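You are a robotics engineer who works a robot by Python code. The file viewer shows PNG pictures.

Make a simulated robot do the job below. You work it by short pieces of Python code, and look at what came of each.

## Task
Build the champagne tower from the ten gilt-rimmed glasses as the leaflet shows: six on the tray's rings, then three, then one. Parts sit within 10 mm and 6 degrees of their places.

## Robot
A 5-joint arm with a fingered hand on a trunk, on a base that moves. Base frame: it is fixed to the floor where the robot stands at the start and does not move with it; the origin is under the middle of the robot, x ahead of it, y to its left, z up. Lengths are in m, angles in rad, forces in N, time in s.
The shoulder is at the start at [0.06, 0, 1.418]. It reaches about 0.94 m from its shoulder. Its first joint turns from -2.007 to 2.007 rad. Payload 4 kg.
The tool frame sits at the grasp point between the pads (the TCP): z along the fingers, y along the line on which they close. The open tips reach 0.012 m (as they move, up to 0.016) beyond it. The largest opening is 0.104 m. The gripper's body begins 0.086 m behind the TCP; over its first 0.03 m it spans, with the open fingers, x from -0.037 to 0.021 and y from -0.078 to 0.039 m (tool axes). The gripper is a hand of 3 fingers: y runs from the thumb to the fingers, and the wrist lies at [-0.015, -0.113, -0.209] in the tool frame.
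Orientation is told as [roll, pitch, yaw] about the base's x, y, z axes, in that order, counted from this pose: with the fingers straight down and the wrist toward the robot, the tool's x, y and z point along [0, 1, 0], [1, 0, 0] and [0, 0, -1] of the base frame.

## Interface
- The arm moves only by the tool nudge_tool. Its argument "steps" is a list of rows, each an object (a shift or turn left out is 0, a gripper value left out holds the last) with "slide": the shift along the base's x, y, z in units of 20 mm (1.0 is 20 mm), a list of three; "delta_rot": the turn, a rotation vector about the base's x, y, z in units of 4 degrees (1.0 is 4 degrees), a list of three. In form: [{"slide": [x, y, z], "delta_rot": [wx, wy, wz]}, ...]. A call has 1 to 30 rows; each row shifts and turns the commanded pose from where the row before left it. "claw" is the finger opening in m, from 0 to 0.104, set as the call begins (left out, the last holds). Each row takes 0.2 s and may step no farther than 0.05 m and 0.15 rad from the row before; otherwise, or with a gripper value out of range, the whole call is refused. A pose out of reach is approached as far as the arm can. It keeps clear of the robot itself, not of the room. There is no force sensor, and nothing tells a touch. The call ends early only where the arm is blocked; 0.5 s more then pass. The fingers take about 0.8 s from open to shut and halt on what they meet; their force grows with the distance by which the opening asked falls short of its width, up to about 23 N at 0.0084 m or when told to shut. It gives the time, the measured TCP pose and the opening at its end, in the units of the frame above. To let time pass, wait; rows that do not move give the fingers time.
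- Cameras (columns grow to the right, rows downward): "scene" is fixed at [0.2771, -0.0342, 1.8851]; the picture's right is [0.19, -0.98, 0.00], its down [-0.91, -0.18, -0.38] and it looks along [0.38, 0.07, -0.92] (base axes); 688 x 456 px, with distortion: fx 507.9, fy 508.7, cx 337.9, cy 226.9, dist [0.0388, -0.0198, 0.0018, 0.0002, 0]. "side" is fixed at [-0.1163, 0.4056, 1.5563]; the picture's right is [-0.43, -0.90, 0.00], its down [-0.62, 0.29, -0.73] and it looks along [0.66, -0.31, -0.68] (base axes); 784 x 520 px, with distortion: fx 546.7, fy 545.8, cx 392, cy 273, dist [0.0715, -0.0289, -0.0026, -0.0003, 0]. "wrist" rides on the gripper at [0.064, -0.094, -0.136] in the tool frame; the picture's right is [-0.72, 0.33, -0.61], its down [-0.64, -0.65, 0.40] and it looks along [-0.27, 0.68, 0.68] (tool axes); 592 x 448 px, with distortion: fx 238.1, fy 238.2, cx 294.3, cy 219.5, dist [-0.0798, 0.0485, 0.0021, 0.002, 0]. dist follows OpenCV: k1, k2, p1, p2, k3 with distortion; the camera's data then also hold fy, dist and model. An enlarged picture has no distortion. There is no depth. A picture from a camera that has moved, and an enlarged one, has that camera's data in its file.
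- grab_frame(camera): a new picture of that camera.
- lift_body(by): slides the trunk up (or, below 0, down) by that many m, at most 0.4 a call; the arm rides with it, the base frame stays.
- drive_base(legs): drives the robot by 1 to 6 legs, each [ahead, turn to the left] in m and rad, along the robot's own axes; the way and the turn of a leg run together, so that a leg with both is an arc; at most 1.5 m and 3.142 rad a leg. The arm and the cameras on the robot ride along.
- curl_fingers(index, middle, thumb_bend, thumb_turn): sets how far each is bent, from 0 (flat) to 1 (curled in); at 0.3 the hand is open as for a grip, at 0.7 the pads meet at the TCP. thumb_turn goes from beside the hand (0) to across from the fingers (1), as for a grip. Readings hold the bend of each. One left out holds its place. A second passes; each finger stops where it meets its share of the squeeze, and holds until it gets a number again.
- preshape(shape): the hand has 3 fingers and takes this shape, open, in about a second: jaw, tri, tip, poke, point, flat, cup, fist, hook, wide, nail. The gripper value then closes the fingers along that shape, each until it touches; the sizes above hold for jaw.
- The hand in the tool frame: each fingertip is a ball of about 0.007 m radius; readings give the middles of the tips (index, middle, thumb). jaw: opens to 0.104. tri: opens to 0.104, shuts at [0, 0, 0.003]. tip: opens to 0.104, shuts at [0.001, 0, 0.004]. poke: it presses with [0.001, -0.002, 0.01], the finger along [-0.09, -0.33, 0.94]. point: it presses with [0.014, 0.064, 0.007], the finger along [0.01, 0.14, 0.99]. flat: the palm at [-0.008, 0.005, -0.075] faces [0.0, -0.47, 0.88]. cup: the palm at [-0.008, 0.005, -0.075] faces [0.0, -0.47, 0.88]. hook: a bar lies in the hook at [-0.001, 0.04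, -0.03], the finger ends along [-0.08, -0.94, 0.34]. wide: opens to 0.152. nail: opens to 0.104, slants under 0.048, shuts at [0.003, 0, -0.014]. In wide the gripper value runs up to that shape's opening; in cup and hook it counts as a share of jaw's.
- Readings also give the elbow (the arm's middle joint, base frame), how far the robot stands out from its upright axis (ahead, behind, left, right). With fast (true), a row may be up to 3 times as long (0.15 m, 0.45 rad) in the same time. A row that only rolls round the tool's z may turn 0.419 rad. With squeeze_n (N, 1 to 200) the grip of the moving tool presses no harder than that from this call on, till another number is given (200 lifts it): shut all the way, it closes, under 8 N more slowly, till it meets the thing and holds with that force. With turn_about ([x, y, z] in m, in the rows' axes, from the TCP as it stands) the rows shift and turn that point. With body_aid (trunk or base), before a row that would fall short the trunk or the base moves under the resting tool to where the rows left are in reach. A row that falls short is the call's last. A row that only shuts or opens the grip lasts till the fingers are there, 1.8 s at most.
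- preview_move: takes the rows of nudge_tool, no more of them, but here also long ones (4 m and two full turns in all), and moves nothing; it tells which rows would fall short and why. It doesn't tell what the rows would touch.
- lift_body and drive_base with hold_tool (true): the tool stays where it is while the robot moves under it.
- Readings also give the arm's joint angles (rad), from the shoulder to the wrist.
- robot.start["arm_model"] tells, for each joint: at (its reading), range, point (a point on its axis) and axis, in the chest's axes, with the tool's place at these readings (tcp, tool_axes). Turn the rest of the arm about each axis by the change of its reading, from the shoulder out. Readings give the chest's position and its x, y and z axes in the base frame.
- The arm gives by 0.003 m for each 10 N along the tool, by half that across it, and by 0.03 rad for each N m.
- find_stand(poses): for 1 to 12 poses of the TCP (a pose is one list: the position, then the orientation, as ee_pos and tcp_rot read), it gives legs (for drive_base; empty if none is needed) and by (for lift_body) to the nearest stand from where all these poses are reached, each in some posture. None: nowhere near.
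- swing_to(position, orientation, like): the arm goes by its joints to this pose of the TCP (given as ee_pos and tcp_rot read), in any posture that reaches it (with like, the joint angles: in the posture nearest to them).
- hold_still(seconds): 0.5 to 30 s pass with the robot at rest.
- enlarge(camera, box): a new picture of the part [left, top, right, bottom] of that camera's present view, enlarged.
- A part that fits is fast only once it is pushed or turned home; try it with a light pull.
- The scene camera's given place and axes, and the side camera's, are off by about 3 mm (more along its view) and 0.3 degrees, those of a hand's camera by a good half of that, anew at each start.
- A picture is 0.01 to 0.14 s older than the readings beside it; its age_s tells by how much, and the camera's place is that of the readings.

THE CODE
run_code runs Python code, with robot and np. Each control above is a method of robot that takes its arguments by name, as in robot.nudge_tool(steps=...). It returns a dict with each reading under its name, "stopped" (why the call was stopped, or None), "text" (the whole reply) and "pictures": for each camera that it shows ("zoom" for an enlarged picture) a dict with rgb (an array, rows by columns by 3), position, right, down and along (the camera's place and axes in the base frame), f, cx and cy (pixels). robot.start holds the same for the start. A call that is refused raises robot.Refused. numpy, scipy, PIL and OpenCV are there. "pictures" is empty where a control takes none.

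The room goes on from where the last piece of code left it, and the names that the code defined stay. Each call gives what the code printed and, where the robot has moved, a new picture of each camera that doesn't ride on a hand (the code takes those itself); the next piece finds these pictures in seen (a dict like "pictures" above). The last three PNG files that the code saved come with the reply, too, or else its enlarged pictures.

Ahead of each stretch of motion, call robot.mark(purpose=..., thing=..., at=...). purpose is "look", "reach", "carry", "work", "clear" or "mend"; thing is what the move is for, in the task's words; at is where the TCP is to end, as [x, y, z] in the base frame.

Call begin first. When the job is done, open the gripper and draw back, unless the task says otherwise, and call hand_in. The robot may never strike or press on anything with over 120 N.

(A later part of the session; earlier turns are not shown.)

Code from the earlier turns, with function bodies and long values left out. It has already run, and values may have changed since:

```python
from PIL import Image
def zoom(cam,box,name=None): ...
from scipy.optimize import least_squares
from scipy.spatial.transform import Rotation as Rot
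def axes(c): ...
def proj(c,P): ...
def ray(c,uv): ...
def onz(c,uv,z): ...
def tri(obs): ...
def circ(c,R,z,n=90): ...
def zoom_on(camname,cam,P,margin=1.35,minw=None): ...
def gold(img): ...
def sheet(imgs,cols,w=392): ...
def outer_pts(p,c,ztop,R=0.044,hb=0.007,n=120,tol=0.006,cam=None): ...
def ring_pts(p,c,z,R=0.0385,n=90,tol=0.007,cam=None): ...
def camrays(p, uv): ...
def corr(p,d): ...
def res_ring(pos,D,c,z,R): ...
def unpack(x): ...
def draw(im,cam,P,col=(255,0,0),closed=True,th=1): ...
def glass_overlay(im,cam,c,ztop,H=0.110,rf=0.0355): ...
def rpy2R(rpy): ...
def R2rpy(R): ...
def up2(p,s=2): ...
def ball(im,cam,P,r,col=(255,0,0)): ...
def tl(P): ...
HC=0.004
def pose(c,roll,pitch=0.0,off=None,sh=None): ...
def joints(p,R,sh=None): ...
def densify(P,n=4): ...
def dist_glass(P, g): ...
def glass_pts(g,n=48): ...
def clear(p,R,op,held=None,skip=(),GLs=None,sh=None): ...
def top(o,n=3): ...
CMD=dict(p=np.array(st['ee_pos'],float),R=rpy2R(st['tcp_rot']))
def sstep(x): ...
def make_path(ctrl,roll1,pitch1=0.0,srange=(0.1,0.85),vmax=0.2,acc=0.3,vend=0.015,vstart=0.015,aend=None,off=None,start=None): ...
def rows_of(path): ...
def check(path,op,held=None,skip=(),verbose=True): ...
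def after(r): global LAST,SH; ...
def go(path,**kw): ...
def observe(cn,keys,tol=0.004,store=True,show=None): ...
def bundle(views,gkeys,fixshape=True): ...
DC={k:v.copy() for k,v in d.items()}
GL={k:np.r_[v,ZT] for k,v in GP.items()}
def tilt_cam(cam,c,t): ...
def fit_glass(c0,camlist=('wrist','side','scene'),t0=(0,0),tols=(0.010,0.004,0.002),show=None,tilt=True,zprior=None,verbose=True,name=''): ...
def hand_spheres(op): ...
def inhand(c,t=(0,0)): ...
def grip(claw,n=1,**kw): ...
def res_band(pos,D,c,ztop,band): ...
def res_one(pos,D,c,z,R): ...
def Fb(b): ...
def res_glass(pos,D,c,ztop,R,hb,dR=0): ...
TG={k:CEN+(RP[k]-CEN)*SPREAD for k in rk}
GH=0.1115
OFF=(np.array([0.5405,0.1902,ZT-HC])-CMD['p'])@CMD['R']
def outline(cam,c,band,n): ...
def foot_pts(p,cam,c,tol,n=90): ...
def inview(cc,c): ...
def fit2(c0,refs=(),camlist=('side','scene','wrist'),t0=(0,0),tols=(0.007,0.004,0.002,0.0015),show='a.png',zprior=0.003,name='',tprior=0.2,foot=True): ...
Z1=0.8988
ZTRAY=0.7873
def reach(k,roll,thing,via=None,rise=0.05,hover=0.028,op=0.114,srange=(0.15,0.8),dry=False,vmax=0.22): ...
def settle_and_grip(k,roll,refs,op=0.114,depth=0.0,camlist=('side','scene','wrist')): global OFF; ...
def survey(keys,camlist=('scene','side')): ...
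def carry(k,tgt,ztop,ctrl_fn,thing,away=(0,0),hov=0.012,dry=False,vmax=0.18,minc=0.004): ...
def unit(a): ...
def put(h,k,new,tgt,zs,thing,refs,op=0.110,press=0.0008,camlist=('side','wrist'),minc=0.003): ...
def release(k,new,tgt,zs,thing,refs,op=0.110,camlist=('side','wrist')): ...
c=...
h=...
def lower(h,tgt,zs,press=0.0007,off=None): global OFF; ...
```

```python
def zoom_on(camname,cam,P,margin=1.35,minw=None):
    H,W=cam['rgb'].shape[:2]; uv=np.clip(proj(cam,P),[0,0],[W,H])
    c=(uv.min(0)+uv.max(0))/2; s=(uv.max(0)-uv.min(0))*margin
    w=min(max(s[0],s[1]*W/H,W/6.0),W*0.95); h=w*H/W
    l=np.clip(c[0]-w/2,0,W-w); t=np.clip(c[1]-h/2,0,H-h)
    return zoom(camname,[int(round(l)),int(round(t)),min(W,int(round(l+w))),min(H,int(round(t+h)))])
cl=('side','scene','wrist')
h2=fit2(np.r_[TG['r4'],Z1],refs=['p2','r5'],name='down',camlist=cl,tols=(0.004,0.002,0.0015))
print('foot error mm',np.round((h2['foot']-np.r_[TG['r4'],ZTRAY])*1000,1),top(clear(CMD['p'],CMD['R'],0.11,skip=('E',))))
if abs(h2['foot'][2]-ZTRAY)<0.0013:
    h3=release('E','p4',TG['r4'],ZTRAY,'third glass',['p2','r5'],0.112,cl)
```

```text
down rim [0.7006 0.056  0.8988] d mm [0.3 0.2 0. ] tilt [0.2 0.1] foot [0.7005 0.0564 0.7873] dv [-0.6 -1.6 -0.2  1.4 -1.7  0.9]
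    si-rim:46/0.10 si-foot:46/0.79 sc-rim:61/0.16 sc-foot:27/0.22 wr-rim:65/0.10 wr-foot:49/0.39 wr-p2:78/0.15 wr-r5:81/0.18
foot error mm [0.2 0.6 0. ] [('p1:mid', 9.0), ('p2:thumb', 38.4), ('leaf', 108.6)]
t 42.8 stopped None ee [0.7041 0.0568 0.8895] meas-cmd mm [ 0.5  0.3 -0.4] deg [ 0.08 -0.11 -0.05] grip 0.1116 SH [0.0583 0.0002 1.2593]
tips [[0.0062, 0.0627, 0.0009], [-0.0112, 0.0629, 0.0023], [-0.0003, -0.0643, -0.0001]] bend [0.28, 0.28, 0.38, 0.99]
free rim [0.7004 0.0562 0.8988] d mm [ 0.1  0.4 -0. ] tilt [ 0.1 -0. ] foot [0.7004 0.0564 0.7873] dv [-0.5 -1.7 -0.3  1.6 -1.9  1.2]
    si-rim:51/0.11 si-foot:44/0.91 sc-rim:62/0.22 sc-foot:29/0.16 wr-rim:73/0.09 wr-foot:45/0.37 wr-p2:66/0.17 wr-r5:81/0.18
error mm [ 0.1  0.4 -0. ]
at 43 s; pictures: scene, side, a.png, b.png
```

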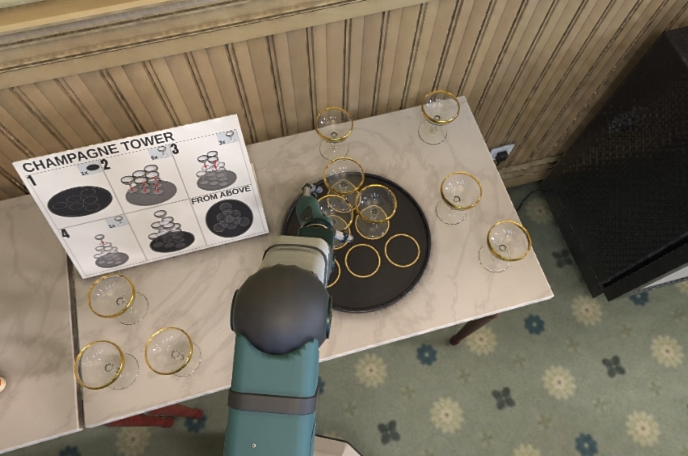

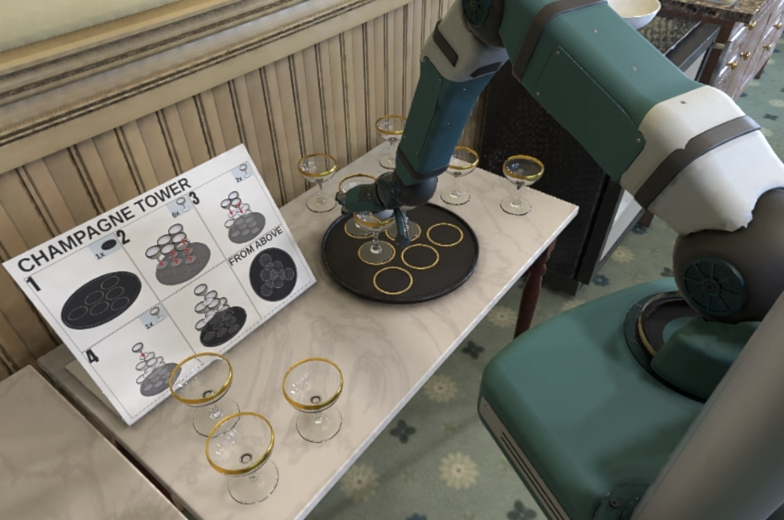

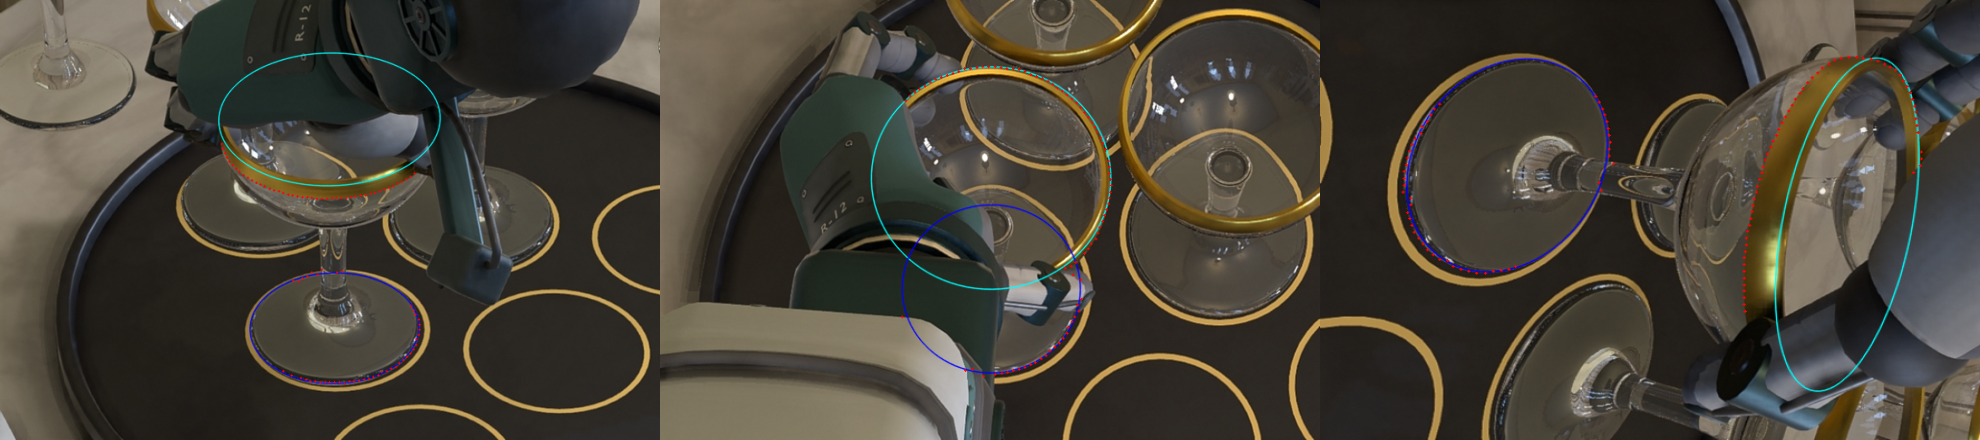

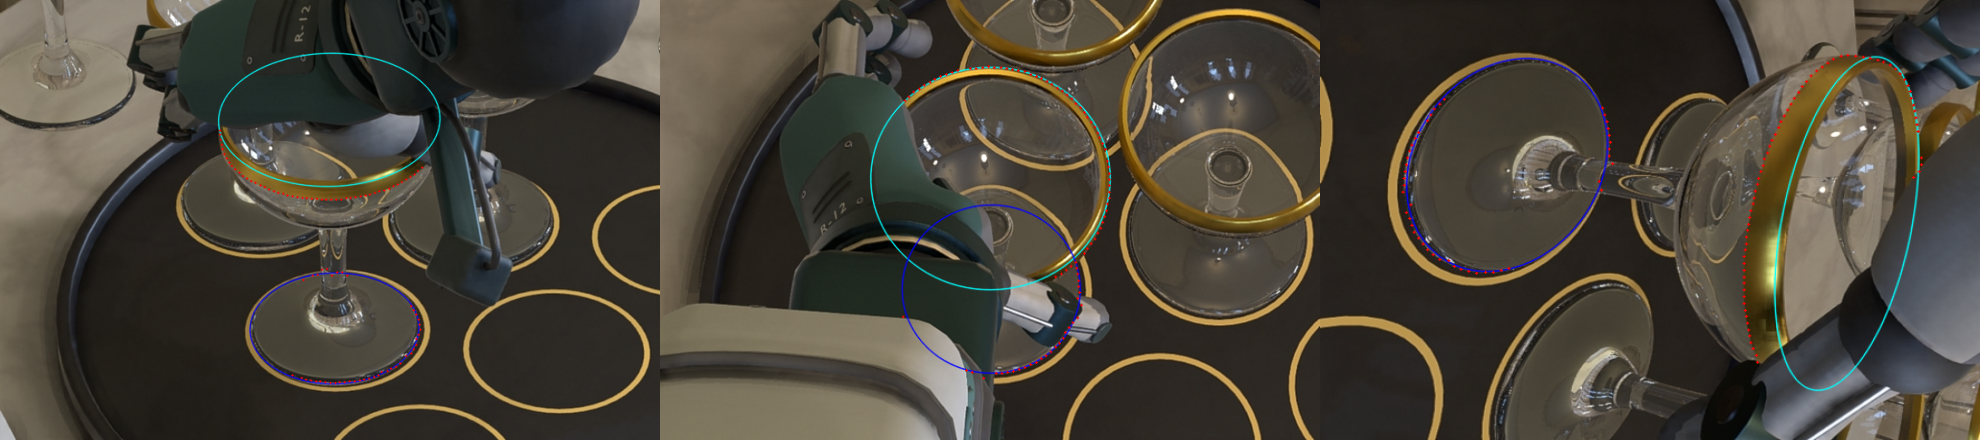

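```python
for ro in (40,43,46,50):
    p,R=pose(np.r_[TG['r5'],Z1-HC],np.radians(ro)); print(ro,[top(clear(p,R,op),3) for op in (0.082,0.104,0.112)])
    p,R=pose(GL['B']-(0,0,HC),np.radians(ro)); print('    pick',top(clear(p,R,0.114),5))
reach('B',45,'fourth glass',dry=True,hover=0.035,srange=(0.12,0.85))
```

```text
40 [[('p2:idx', 3.0), ('p4:thumb', 36.1), ('leaf', 204.0)], [('p2:idx', 1.9), ('p4:thumb', 41.5), ('leaf', 201.7)], [('p2:idx', 2.9), ('p4:thumb', 44.3), ('leaf', 202.1)]]
    pick [('B:thumb', 5.5), ('leaf', 187.3)]
43 [[('p2:idx', 4.0), ('p4:thumb', 34.4), ('leaf', 202.9)], [('p2:idx', 3.6), ('p4:thumb', 39.5), ('leaf', 200.3)], [('p2:idx', 4.8), ('p4:thumb', 42.4), ('leaf', 200.6)]]
    pick [('B:thumb', 5.4), ('leaf', 187.8)]
46 [[('p2:idx', 5.0), ('p4:thumb', 32.7), ('leaf', 201.9)], [('p2:idx', 5.1), ('p4:thumb', 37.8), ('leaf', 199.0)], [('p2:idx', 6.6), ('p4:thumb', 40.7), ('leaf', 199.2)]]
    pick [('B:thumb', 5.3), ('leaf', 188.3)]
50 [[('p2:idx', 6.2), ('p4:thumb', 30.8), ('leaf', 200.8)], [('p2:idx', 6.9), ('p4:thumb', 35.7), ('leaf', 197.6)], [('p2:idx', 8.8), ('p4:thumb', 38.6), ('leaf', 197.7)]]
    pick [('B:thumb', 5.2), ('leaf', 188.9)]
24 rows; clearances mm: [('p4:idx', 6.6, 0), ('p1:mid', 10.5, 0), ('p4:thumb', 13.1, 1), ('B:mid', 22.7, 23), ('p2:thumb', 39.6, 0)]
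every row is in reach
at 43 s; pictures: scene, side
```

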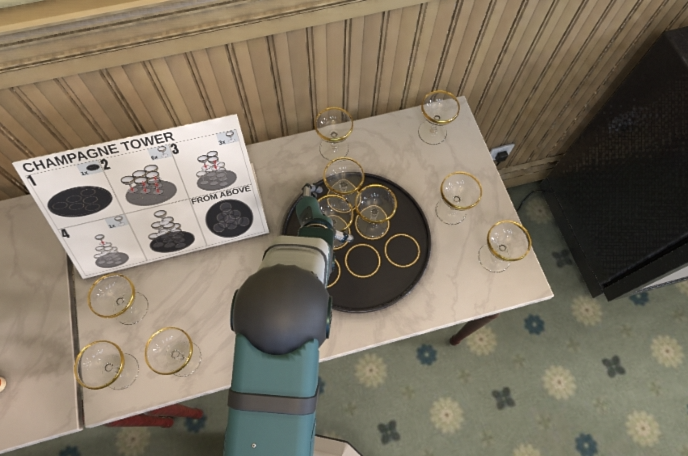

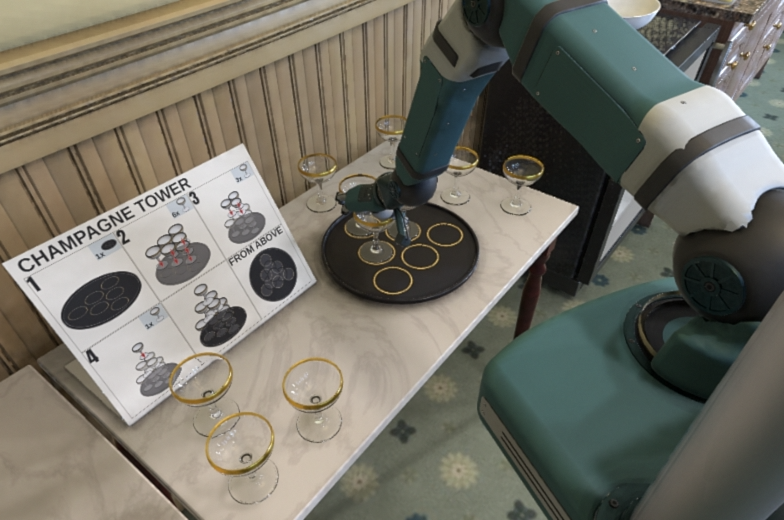

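```python
p,R=pose(GL['D']-(0,0,HC),np.radians(46)); print('pick',top(clear(p,R,0.114),6), joints(p,R)['W'])
survey(['A','B','D'],camlist=('side',))
if reach('D',46,'fourth glass',hover=0.037,srange=(0.12,0.85)):
    h=fit2(GL['D'],refs=['B'],name='check D',tols=(0.006,0.003,0.0015),zprior=0.0005,tprior=0.02)
    P,r_,lab=hand_spheres(0.112); Pw=CMD['p']+P@CMD['R'].T
    cn='side'; cam=corr(robot.grab_frame(camera=cn)['pictures'][cn],DC[cn])
    p=corr(zoom_on(cn,cam,Pw,margin=1.5),DC[cn]); im,q=up2(p)
    for a,b in list(zip(Pw,r_))[::3]: ball(im,q,a,b)
    Image.fromarray(im).save('b.png')
```

```text
pick [('D:thumb', 5.3), ('A:thumb', 18.7), ('B:body', 36.8), ('leaf', 69.8)] [0.3407 0.2909 1.0191]
survey  A:[-0.1 -0.2](n120,0.11) B:[-0.   0.1](n120,0.10) D:[ 0.1 -0. ](n120,0.13)
24 rows; clearances mm: [('p4:idx', 6.7, 0), ('p1:mid', 10.6, 0), ('p4:thumb', 12.9, 1), ('D:mid', 24.0, 23), ('A:thumb', 32.7, 23)]
every row is in reach
t 47.9 stopped None ee [0.4475 0.4564 0.9215] meas-cmd mm [-0.5  0.3 -0.2] deg [0.12 0.   0.07] grip 0.1126 SH [0.0583 0.0004 1.2593]
check D rim [0.4451 0.4512 0.8919] d mm [-0.1 -0.   0.2] tilt [ 0.1 -0.1] foot [0.4453 0.4515 0.7804] dv [-0.   0.6  0.1 -1.1  0.2 -0.1]
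    si-rim:100/0.14 si-foot:65/0.33 sc-rim:37/0.09 sc-foot:26/0.51 wr-rim:72/0.08 wr-foot:40/0.10
at 48 s; pictures: scene, side, a.png, b.png
```

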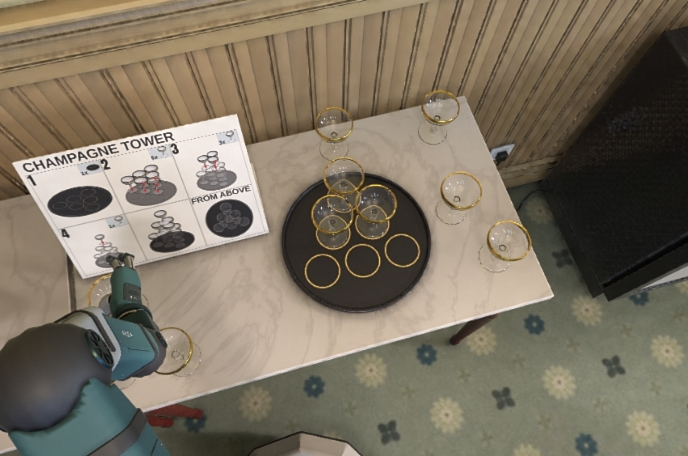

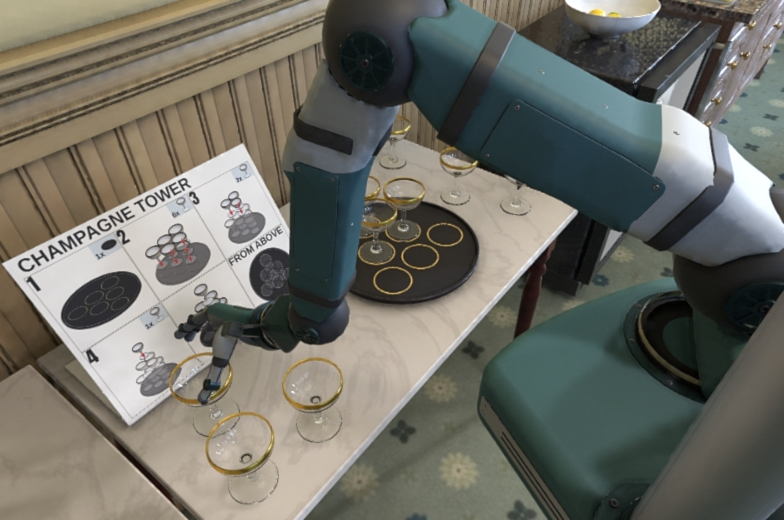

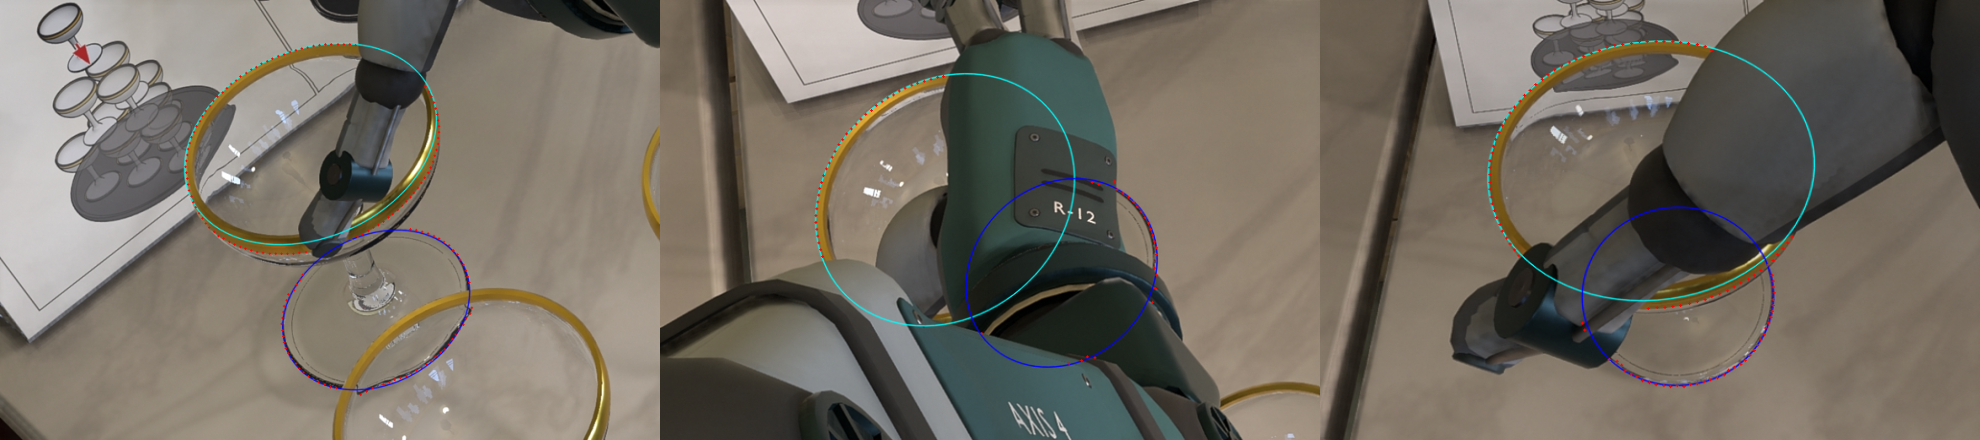

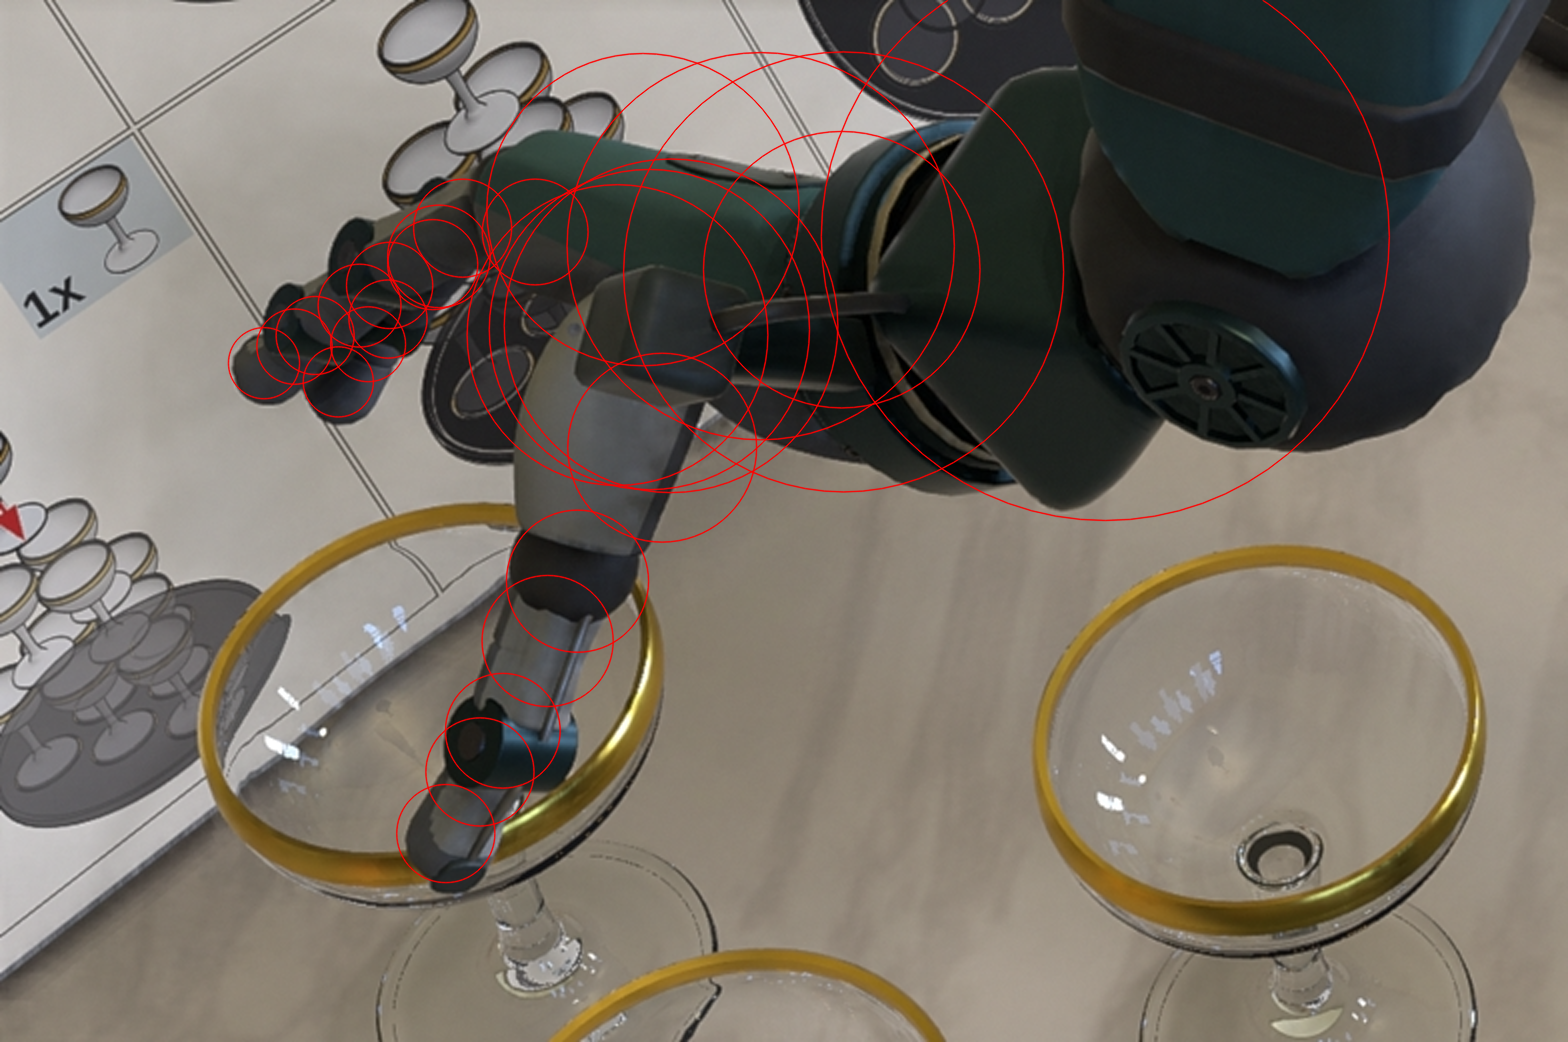

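```python
h=settle_and_grip('D',46,['B'])
z=zoom('side',[155,325,275,415],'c.png')
```

```text
check D rim [0.4451 0.4512 0.8919] d mm [-0.1  0.   0.2] tilt [ 0.1 -0.1] foot [0.4453 0.4515 0.7804] dv [-0.   0.6  0.1 -1.1  0.2 -0.1]
    si-rim:100/0.13 si-foot:65/0.32 sc-rim:37/0.10 sc-foot:28/0.51 wr-rim:72/0.08 wr-foot:39/0.10
5 rows; clearances mm: [('D:thumb', 5.3, 4), ('D:mid', 17.8, 1), ('A:thumb', 18.7, 4), ('B:body', 36.8, 4), ('leaf', 69.8, 4)]
t 49.2 stopped None ee [0.4474 0.4554 0.885 ] meas-cmd mm [-0.6 -0.7  0.3] deg [0.12 0.   0.09] grip 0.1126 SH [0.0583 0.0004 1.2593]
t 50.7 stopped None ee [0.4478 0.4556 0.8852] meas-cmd mm [-0.2 -0.5  0.5] deg [0.12 0.12 0.09] grip 0.079 SH [0.0583 0.0003 1.2594]
tips [[0.0061, 0.0435, 0.0037], [-0.0109, 0.0435, 0.0041], [0.0002, -0.0471, 0.0051]] bend [0.41, 0.41, 0.38, 0.98]
gripped rim [0.4441 0.4505 0.8919] d mm [-1.1 -0.7  0.2] tilt [ 0.3 -0.6] foot [0.4452 0.4512 0.7804] dv [-0.3  1.8 -0.5 -1.4  0.2 -0.4]
    si-rim:81/0.18 si-foot:62/0.18 sc-rim:44/0.11 wr-rim:58/0.12 wr-foot:47/0.10
OFF [-1.4502 -4.0445 -6.084 ]
at 51 s; pictures: scene, side, a.png, b.png, c.png
```

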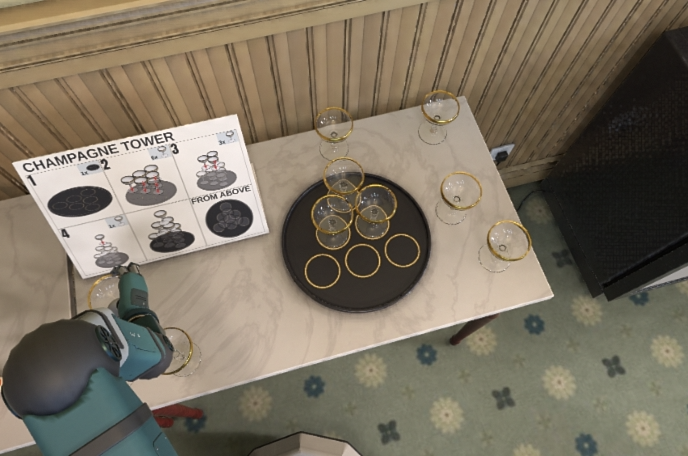

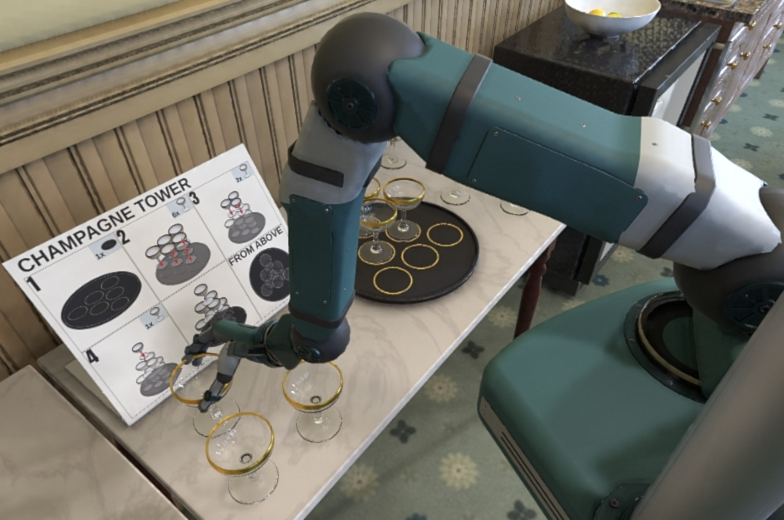

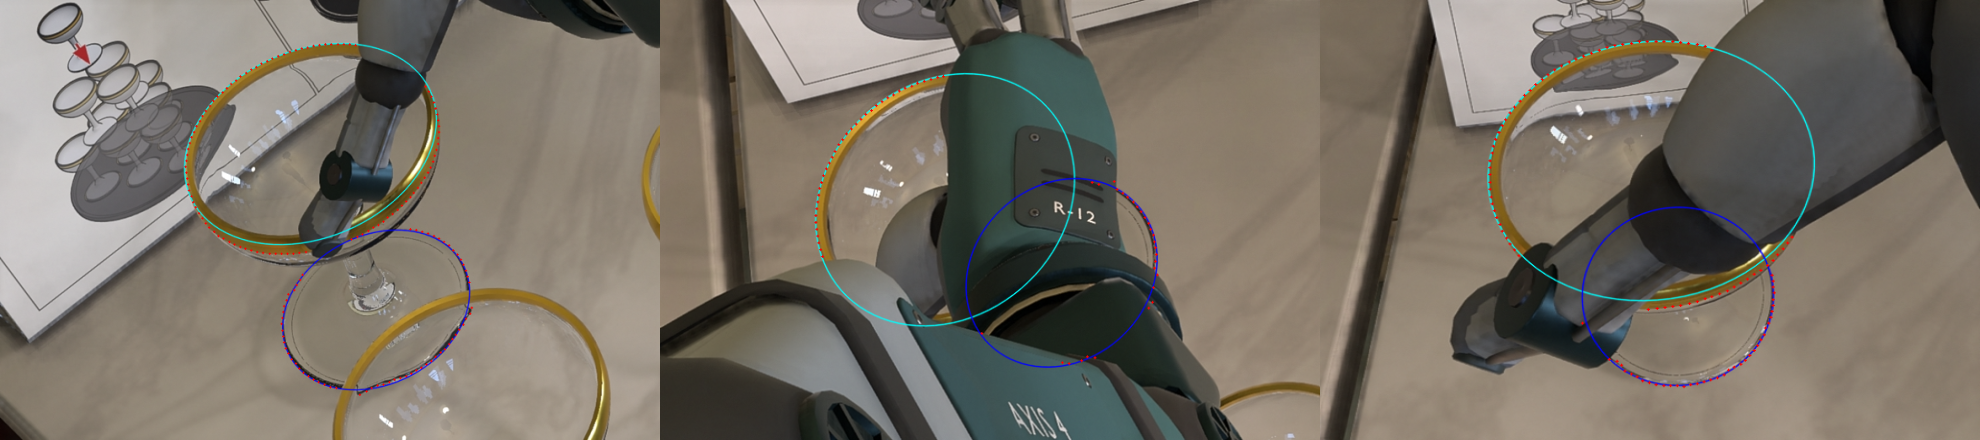

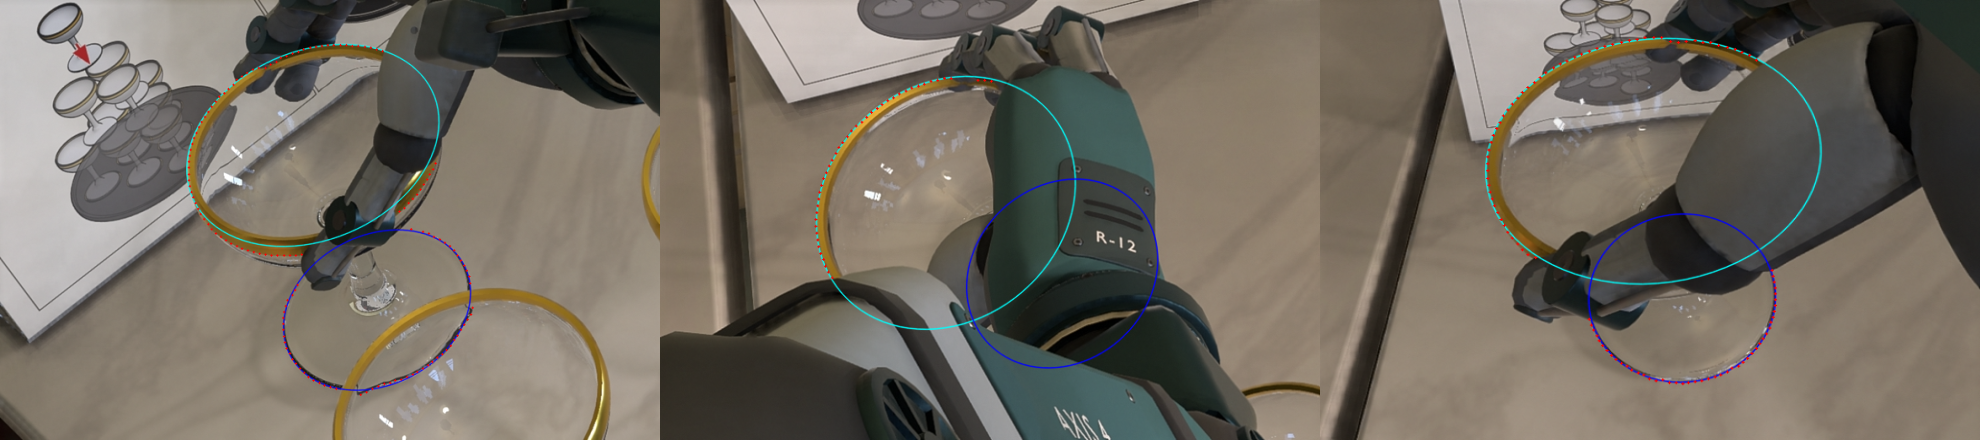

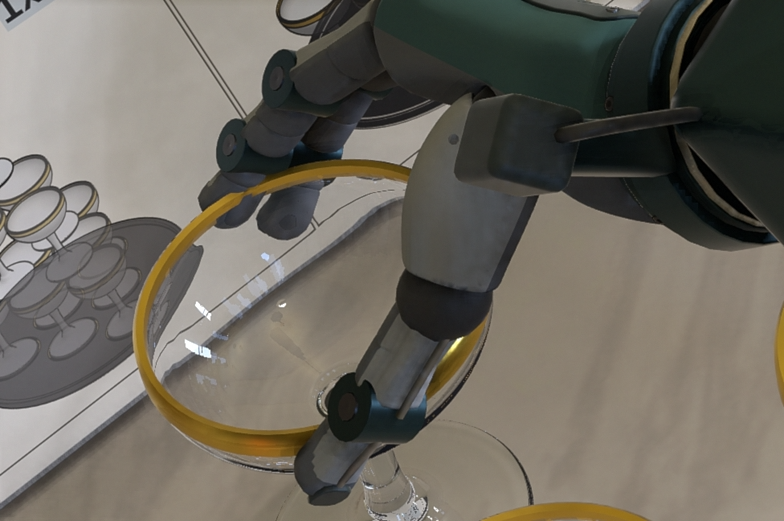

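```python
survey(['p1','p2','p4','r6','r3'],camlist=('scene',))
c=carry('D',TG['r5'],Z1,lambda c0,c1:[c0+(0,0,0.025),c0+(0.02,-0.025,0.07),(0.52,0.28,0.955),(0.545,0.03,0.95),c1+np.r_[0.06*unit(200),0.04],c1+np.r_[0.015*unit(206),0.015]],'fourth glass to its ring',away=0.007*unit(206))
if c is not None:
    h=fit2(c,refs=['p1','p2','p4','r6','r3'],name='held',tols=(0.01,0.006,0.004,0.002,0.0015)); print('target',TG['r5'],ZTRAY)
```

```text
survey  p1:[-0.1  0.3](n120,0.09) p2:[-0.2  0.3](n120,0.25) p4:[-0.4  0.4](n120,0.31) r6:[-0.   0.1](n90,0.03) r3:[ 0.1 -0.1](n90,0.04)
24 rows; clearances mm: [('p2:idx', 12.0, 23), ('p2:held', 12.4, 23), ('p4:held', 14.1, 23), ('A:thumb', 31.1, 0), ('p4:thumb', 39.2, 23)]
every row is in reach
t 56.0 stopped None ee [ 0.6475 -0.0262  0.9021] meas-cmd mm [-0.7  0.1 -1.5] deg [ 0.09  0.07 -0.06] grip 0.0811 SH [0.0584 0.0001 1.2593]
[[0.0061, 0.0435, 0.0037], [-0.0121, 0.0445, 0.004], [-0.0006, -0.0477, 0.0041]]
held rim [ 0.6399 -0.0277  0.9082] d mm [-1.6 -1.  -2.6] tilt [ 0.7 -1.7] foot [ 0.6432 -0.0263  0.7967] dv [ 1.1  2.3  0.4 -5.6  3.1 -3.5]
    si-rim:79/0.25 si-foot:76/0.23 sc-rim:55/0.21 sc-foot:31/0.60 wr-rim:49/0.12 wr-foot:35/0.25 wr-p1:107/0.17 wr-p2:105/0.12 wr-p4:118/0.16 wr-r6:54/0.08
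target [ 0.6478 -0.0236] 0.7873
at 56 s; pictures: scene, side, a.png
```

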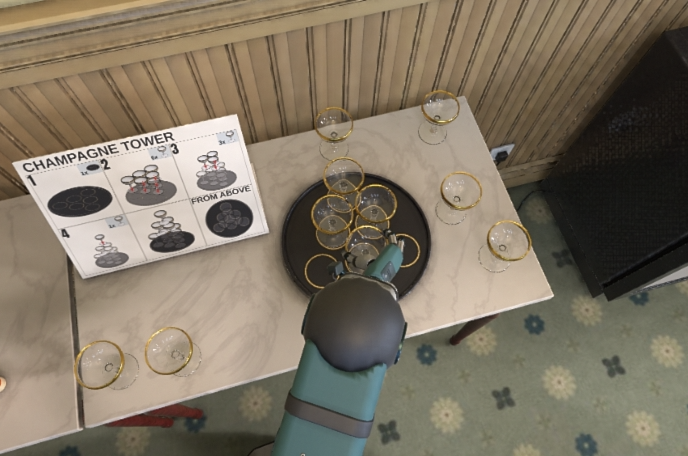

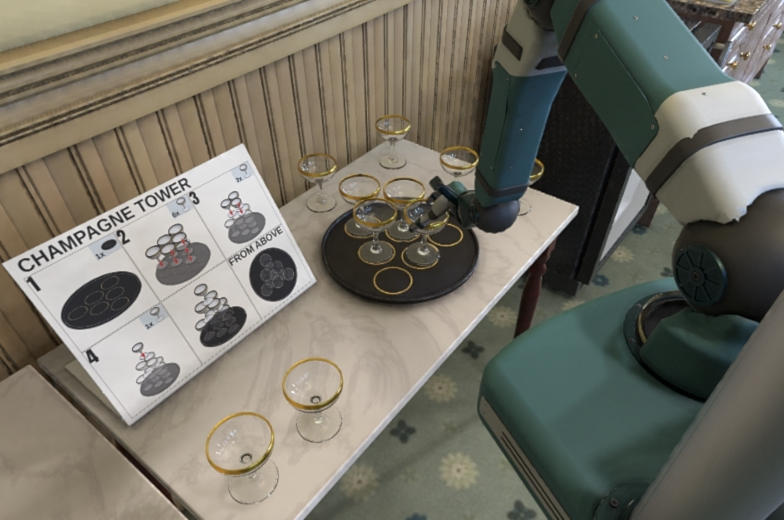

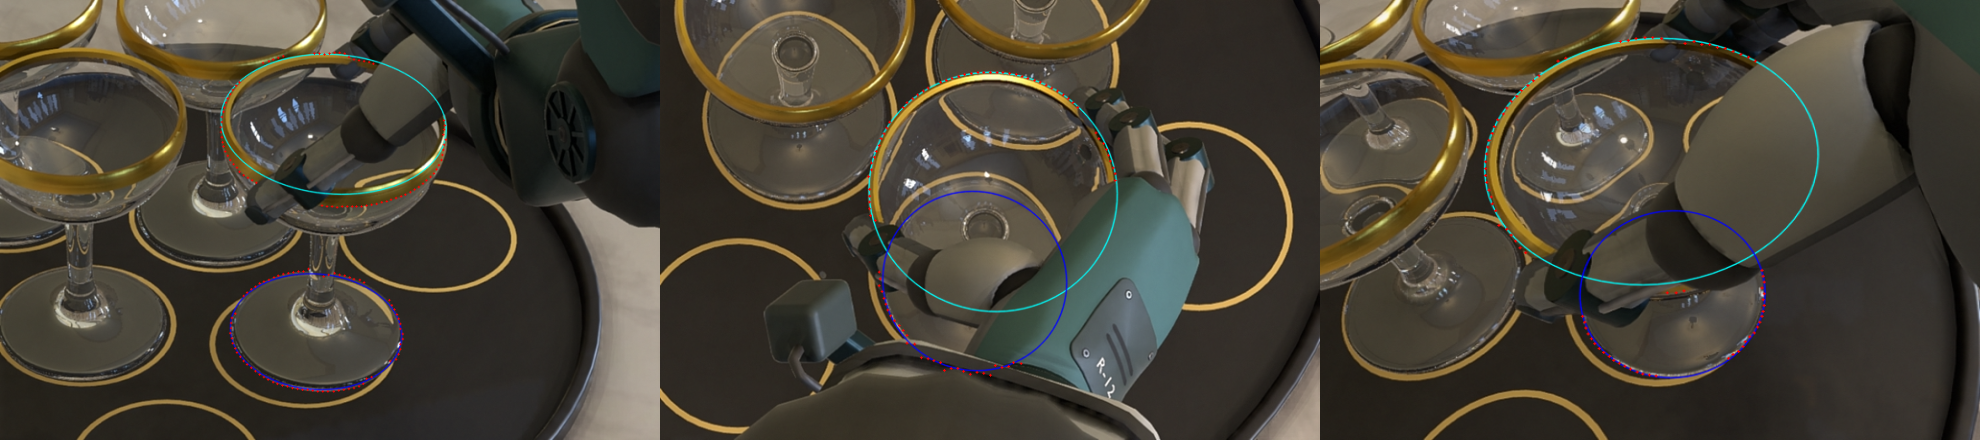

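```python
h3=put(h,'D','p5',TG['r5'],ZTRAY,'fourth glass',['p1','p2','p4','r6'],op=0.112,camlist=cl)
```

```text
move mm [  7.8   4.  -10.2] roll,pitch change [-1.8  0.5]
6 rows; clearances mm: [('p2:idx', 1.2, 5), ('p2:held', 3.9, 5), ('p4:held', 5.1, 5), ('p4:thumb', 31.4, 5), ('leaf:held', 188.1, 5)]
at 56 s; pictures: none, as the robot has not moved
```

```python
def true_hand(dv):
    cam=robot.grab_frame(camera='wrist')['pictures']['wrist']; a=corr(cam,DC['wrist']); b=corr(cam,DC['wrist']+dv)
    mp=np.array(LAST['ee_pos']); mR=rpy2R(LAST['tcp_rot']); dR=axes(b).T@axes(a)
    return b['position']+dR@(mp-a['position']),dR@mR
tp,tR=true_hand(h['dv']); print('true-cmd',(tp-CMD['p'])*1000,np.degrees(Rot.from_matrix(tR@CMD['R'].T).as_rotvec()))
ctool=(h['c']-HC*h['up']-tp)@tR; print('bowl centre in tool',ctool*1000,'OFF',OFF*1000)
print('now',top(clear(tp,tR,0.075,skip=('D',))), dist_glass(tp+np.array(LAST['fingertips'])@tR.T,GL['p2'])-0.007)
for dro in (0,1,1.8):
    ro,pi,_=R2rpy(CMD['R']); p,R=pose(np.r_[TG['r5'],Z1-HC],ro-np.radians(1.8-dro),pi+np.radians(0.5),off=ctool)
    print(dro,[top(clear(p,R,op,skip=('D',)),1) for op in (0.075,0.085,0.095,0.104,0.112)], dist_glass(p+np.array(LAST['fingertips'])@R.T,GL['p2'])[0]-0.007)
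p=corr(zoom('scene',[330,200,420,280]),DC['scene']); im,q=up2(p)
for t in tp+np.array(LAST['fingertips'])@tR.T: ball(im,q,t,0.007)
Image.fromarray(im).save('a.png')
```

```text
true-cmd [-3.2242 -0.1064 -4.2729] [ 0.0274  0.4811 -0.0302]
bowl centre in tool [ 0.2311 -2.3096 -6.6565] OFF [-4.5536 -4.2771 -5.5199]
now [('p2:idx', 15.6), ('p4:thumb', 40.5), ('leaf', 211.8)] [0.0185 0.0299 0.0814]
0 [[('p2:idx', 6.3)], [('p2:idx', 4.8)], [('p2:idx', 4.4)], [('p2:idx', 4.8)], [('p2:idx', 6.1)]] 0.008586162791372011
1 [[('p2:idx', 6.5)], [('p2:idx', 5.0)], [('p2:idx', 4.8)], [('p2:idx', 5.3)], [('p2:idx', 6.6)]] 0.008867331786384752
1.8 [[('p2:idx', 6.7)], [('p2:idx', 5.3)], [('p2:idx', 5.1)], [('p2:idx', 5.6)], [('p2:idx', 7.1)]] 0.009089608354386883
at 56 s; pictures: a.png
```

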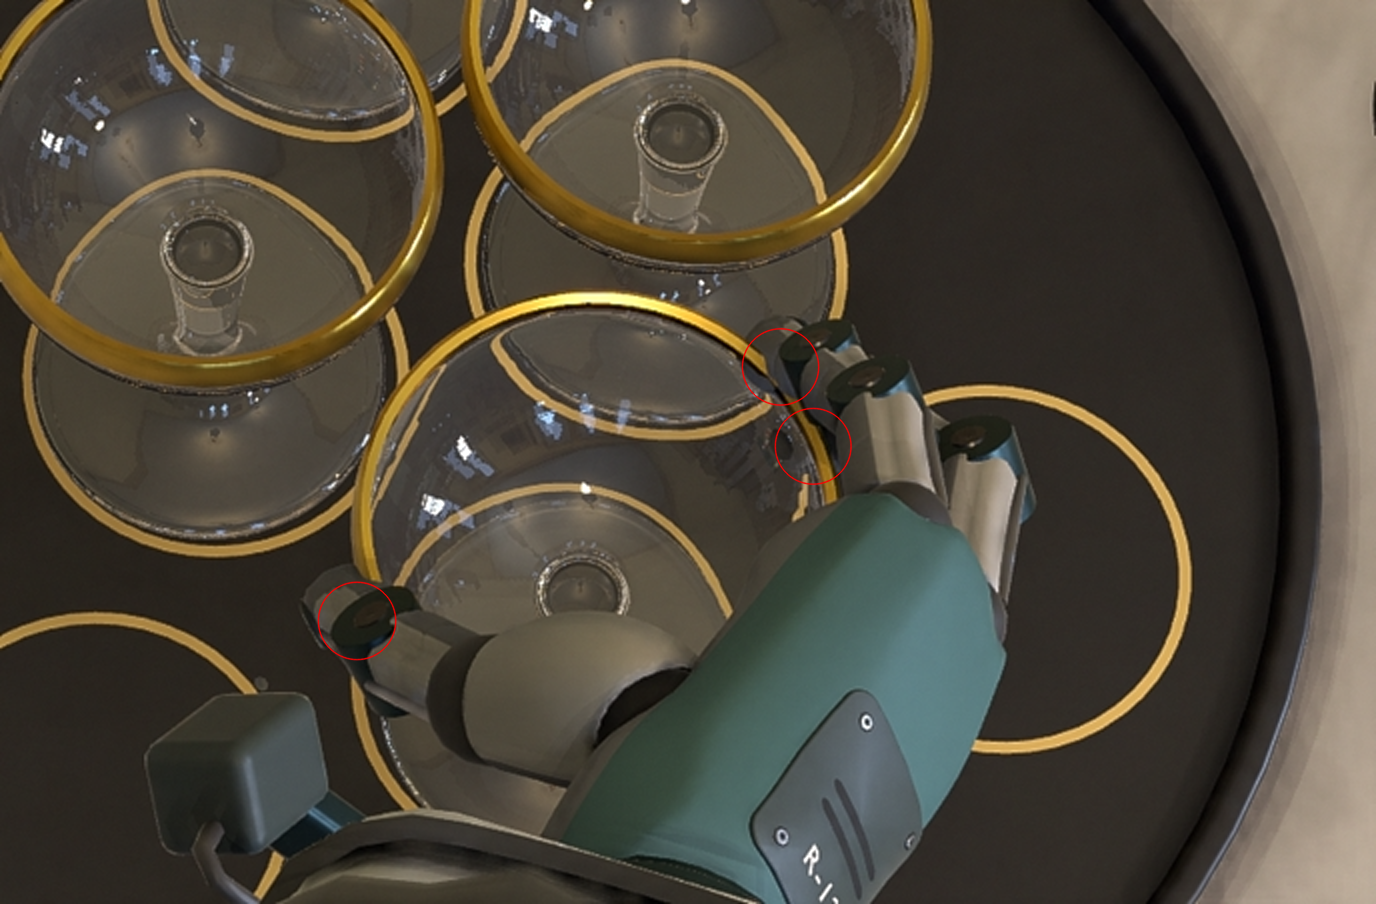

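```python
h3=put(h,'D','p5',TG['r5'],ZTRAY,'fourth glass',['p1','p2','p4','r6'],op=0.112,camlist=cl,minc=0.0005)
survey(['p1','p2','p4'],camlist=('scene',));
```

```text
move mm [  7.8   4.  -10.2] roll,pitch change [-1.8  0.5]
6 rows; clearances mm: [('p2:idx', 1.2, 5), ('p2:held', 3.9, 5), ('p4:held', 5.1, 5), ('p4:thumb', 31.4, 5), ('leaf:held', 188.1, 5)]
t 57.5 stopped None ee [ 0.6558 -0.022   0.8929] meas-cmd mm [-0.1  0.2 -0.3] deg [ 0.03 -0.13 -0.05] grip 0.0811 SH [0.0582 0.0003 1.2594]
down rim [ 0.6481 -0.0238  0.8991] d mm [ 0.4 -0.2  0.3] tilt [ 0.4 -0.7] foot [ 0.6494 -0.023   0.7876] dv [ 1.6  1.9  0.3 -3.9  2.8 -3.6]
    si-rim:75/0.29 si-foot:69/0.44 sc-rim:54/0.14 sc-foot:22/0.96 wr-rim:59/0.10 wr-foot:38/0.21 wr-p1:106/0.14 wr-p2:111/0.12 wr-p4:119/0.16 wr-r6:53/0.07
foot error mm [1.7 0.7 0.3] open clearance [('p2:idx', 3.4), ('p4:thumb', 38.7), ('leaf', 199.3)]
t 58.6 stopped None ee [ 0.6553 -0.0222  0.8924] meas-cmd mm [-0.6 -0.  -0.8] deg [ 0.03 -0.13 -0.05] grip 0.1115 SH [0.0583 0.0002 1.2593]
tips [[0.0058, 0.0627, 0.0003], [-0.011, 0.0632, 0.0022], [0.0, -0.0636, -0.0009]] bend [0.29, 0.28, 0.38, 0.98]
free rim [ 0.6485 -0.0231  0.8991] d mm [0.8 0.5 0.3] tilt [ 0.  -0.4] foot [ 0.6494 -0.023   0.7876] dv [ 1.4  2.1  0.3 -3.3  3.1 -3.6]
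    si-rim:77/0.22 si-foot:62/0.49 sc-rim:64/0.13 sc-foot:23/0.92 wr-rim:64/0.16 wr-foot:37/0.35 wr-p1:107/0.14 wr-p2:113/0.12 wr-p4:118/0.14 wr-r6:51/0.09
error mm [0.8 0.5 0.3]
survey  p1:[-0.1  0.3](n120,0.10) p2:[-0.1  0.4](n120,0.31) p4:[-0.5  0.5](n120,0.32)
at 59 s; pictures: scene, side, a.png, b.png
```

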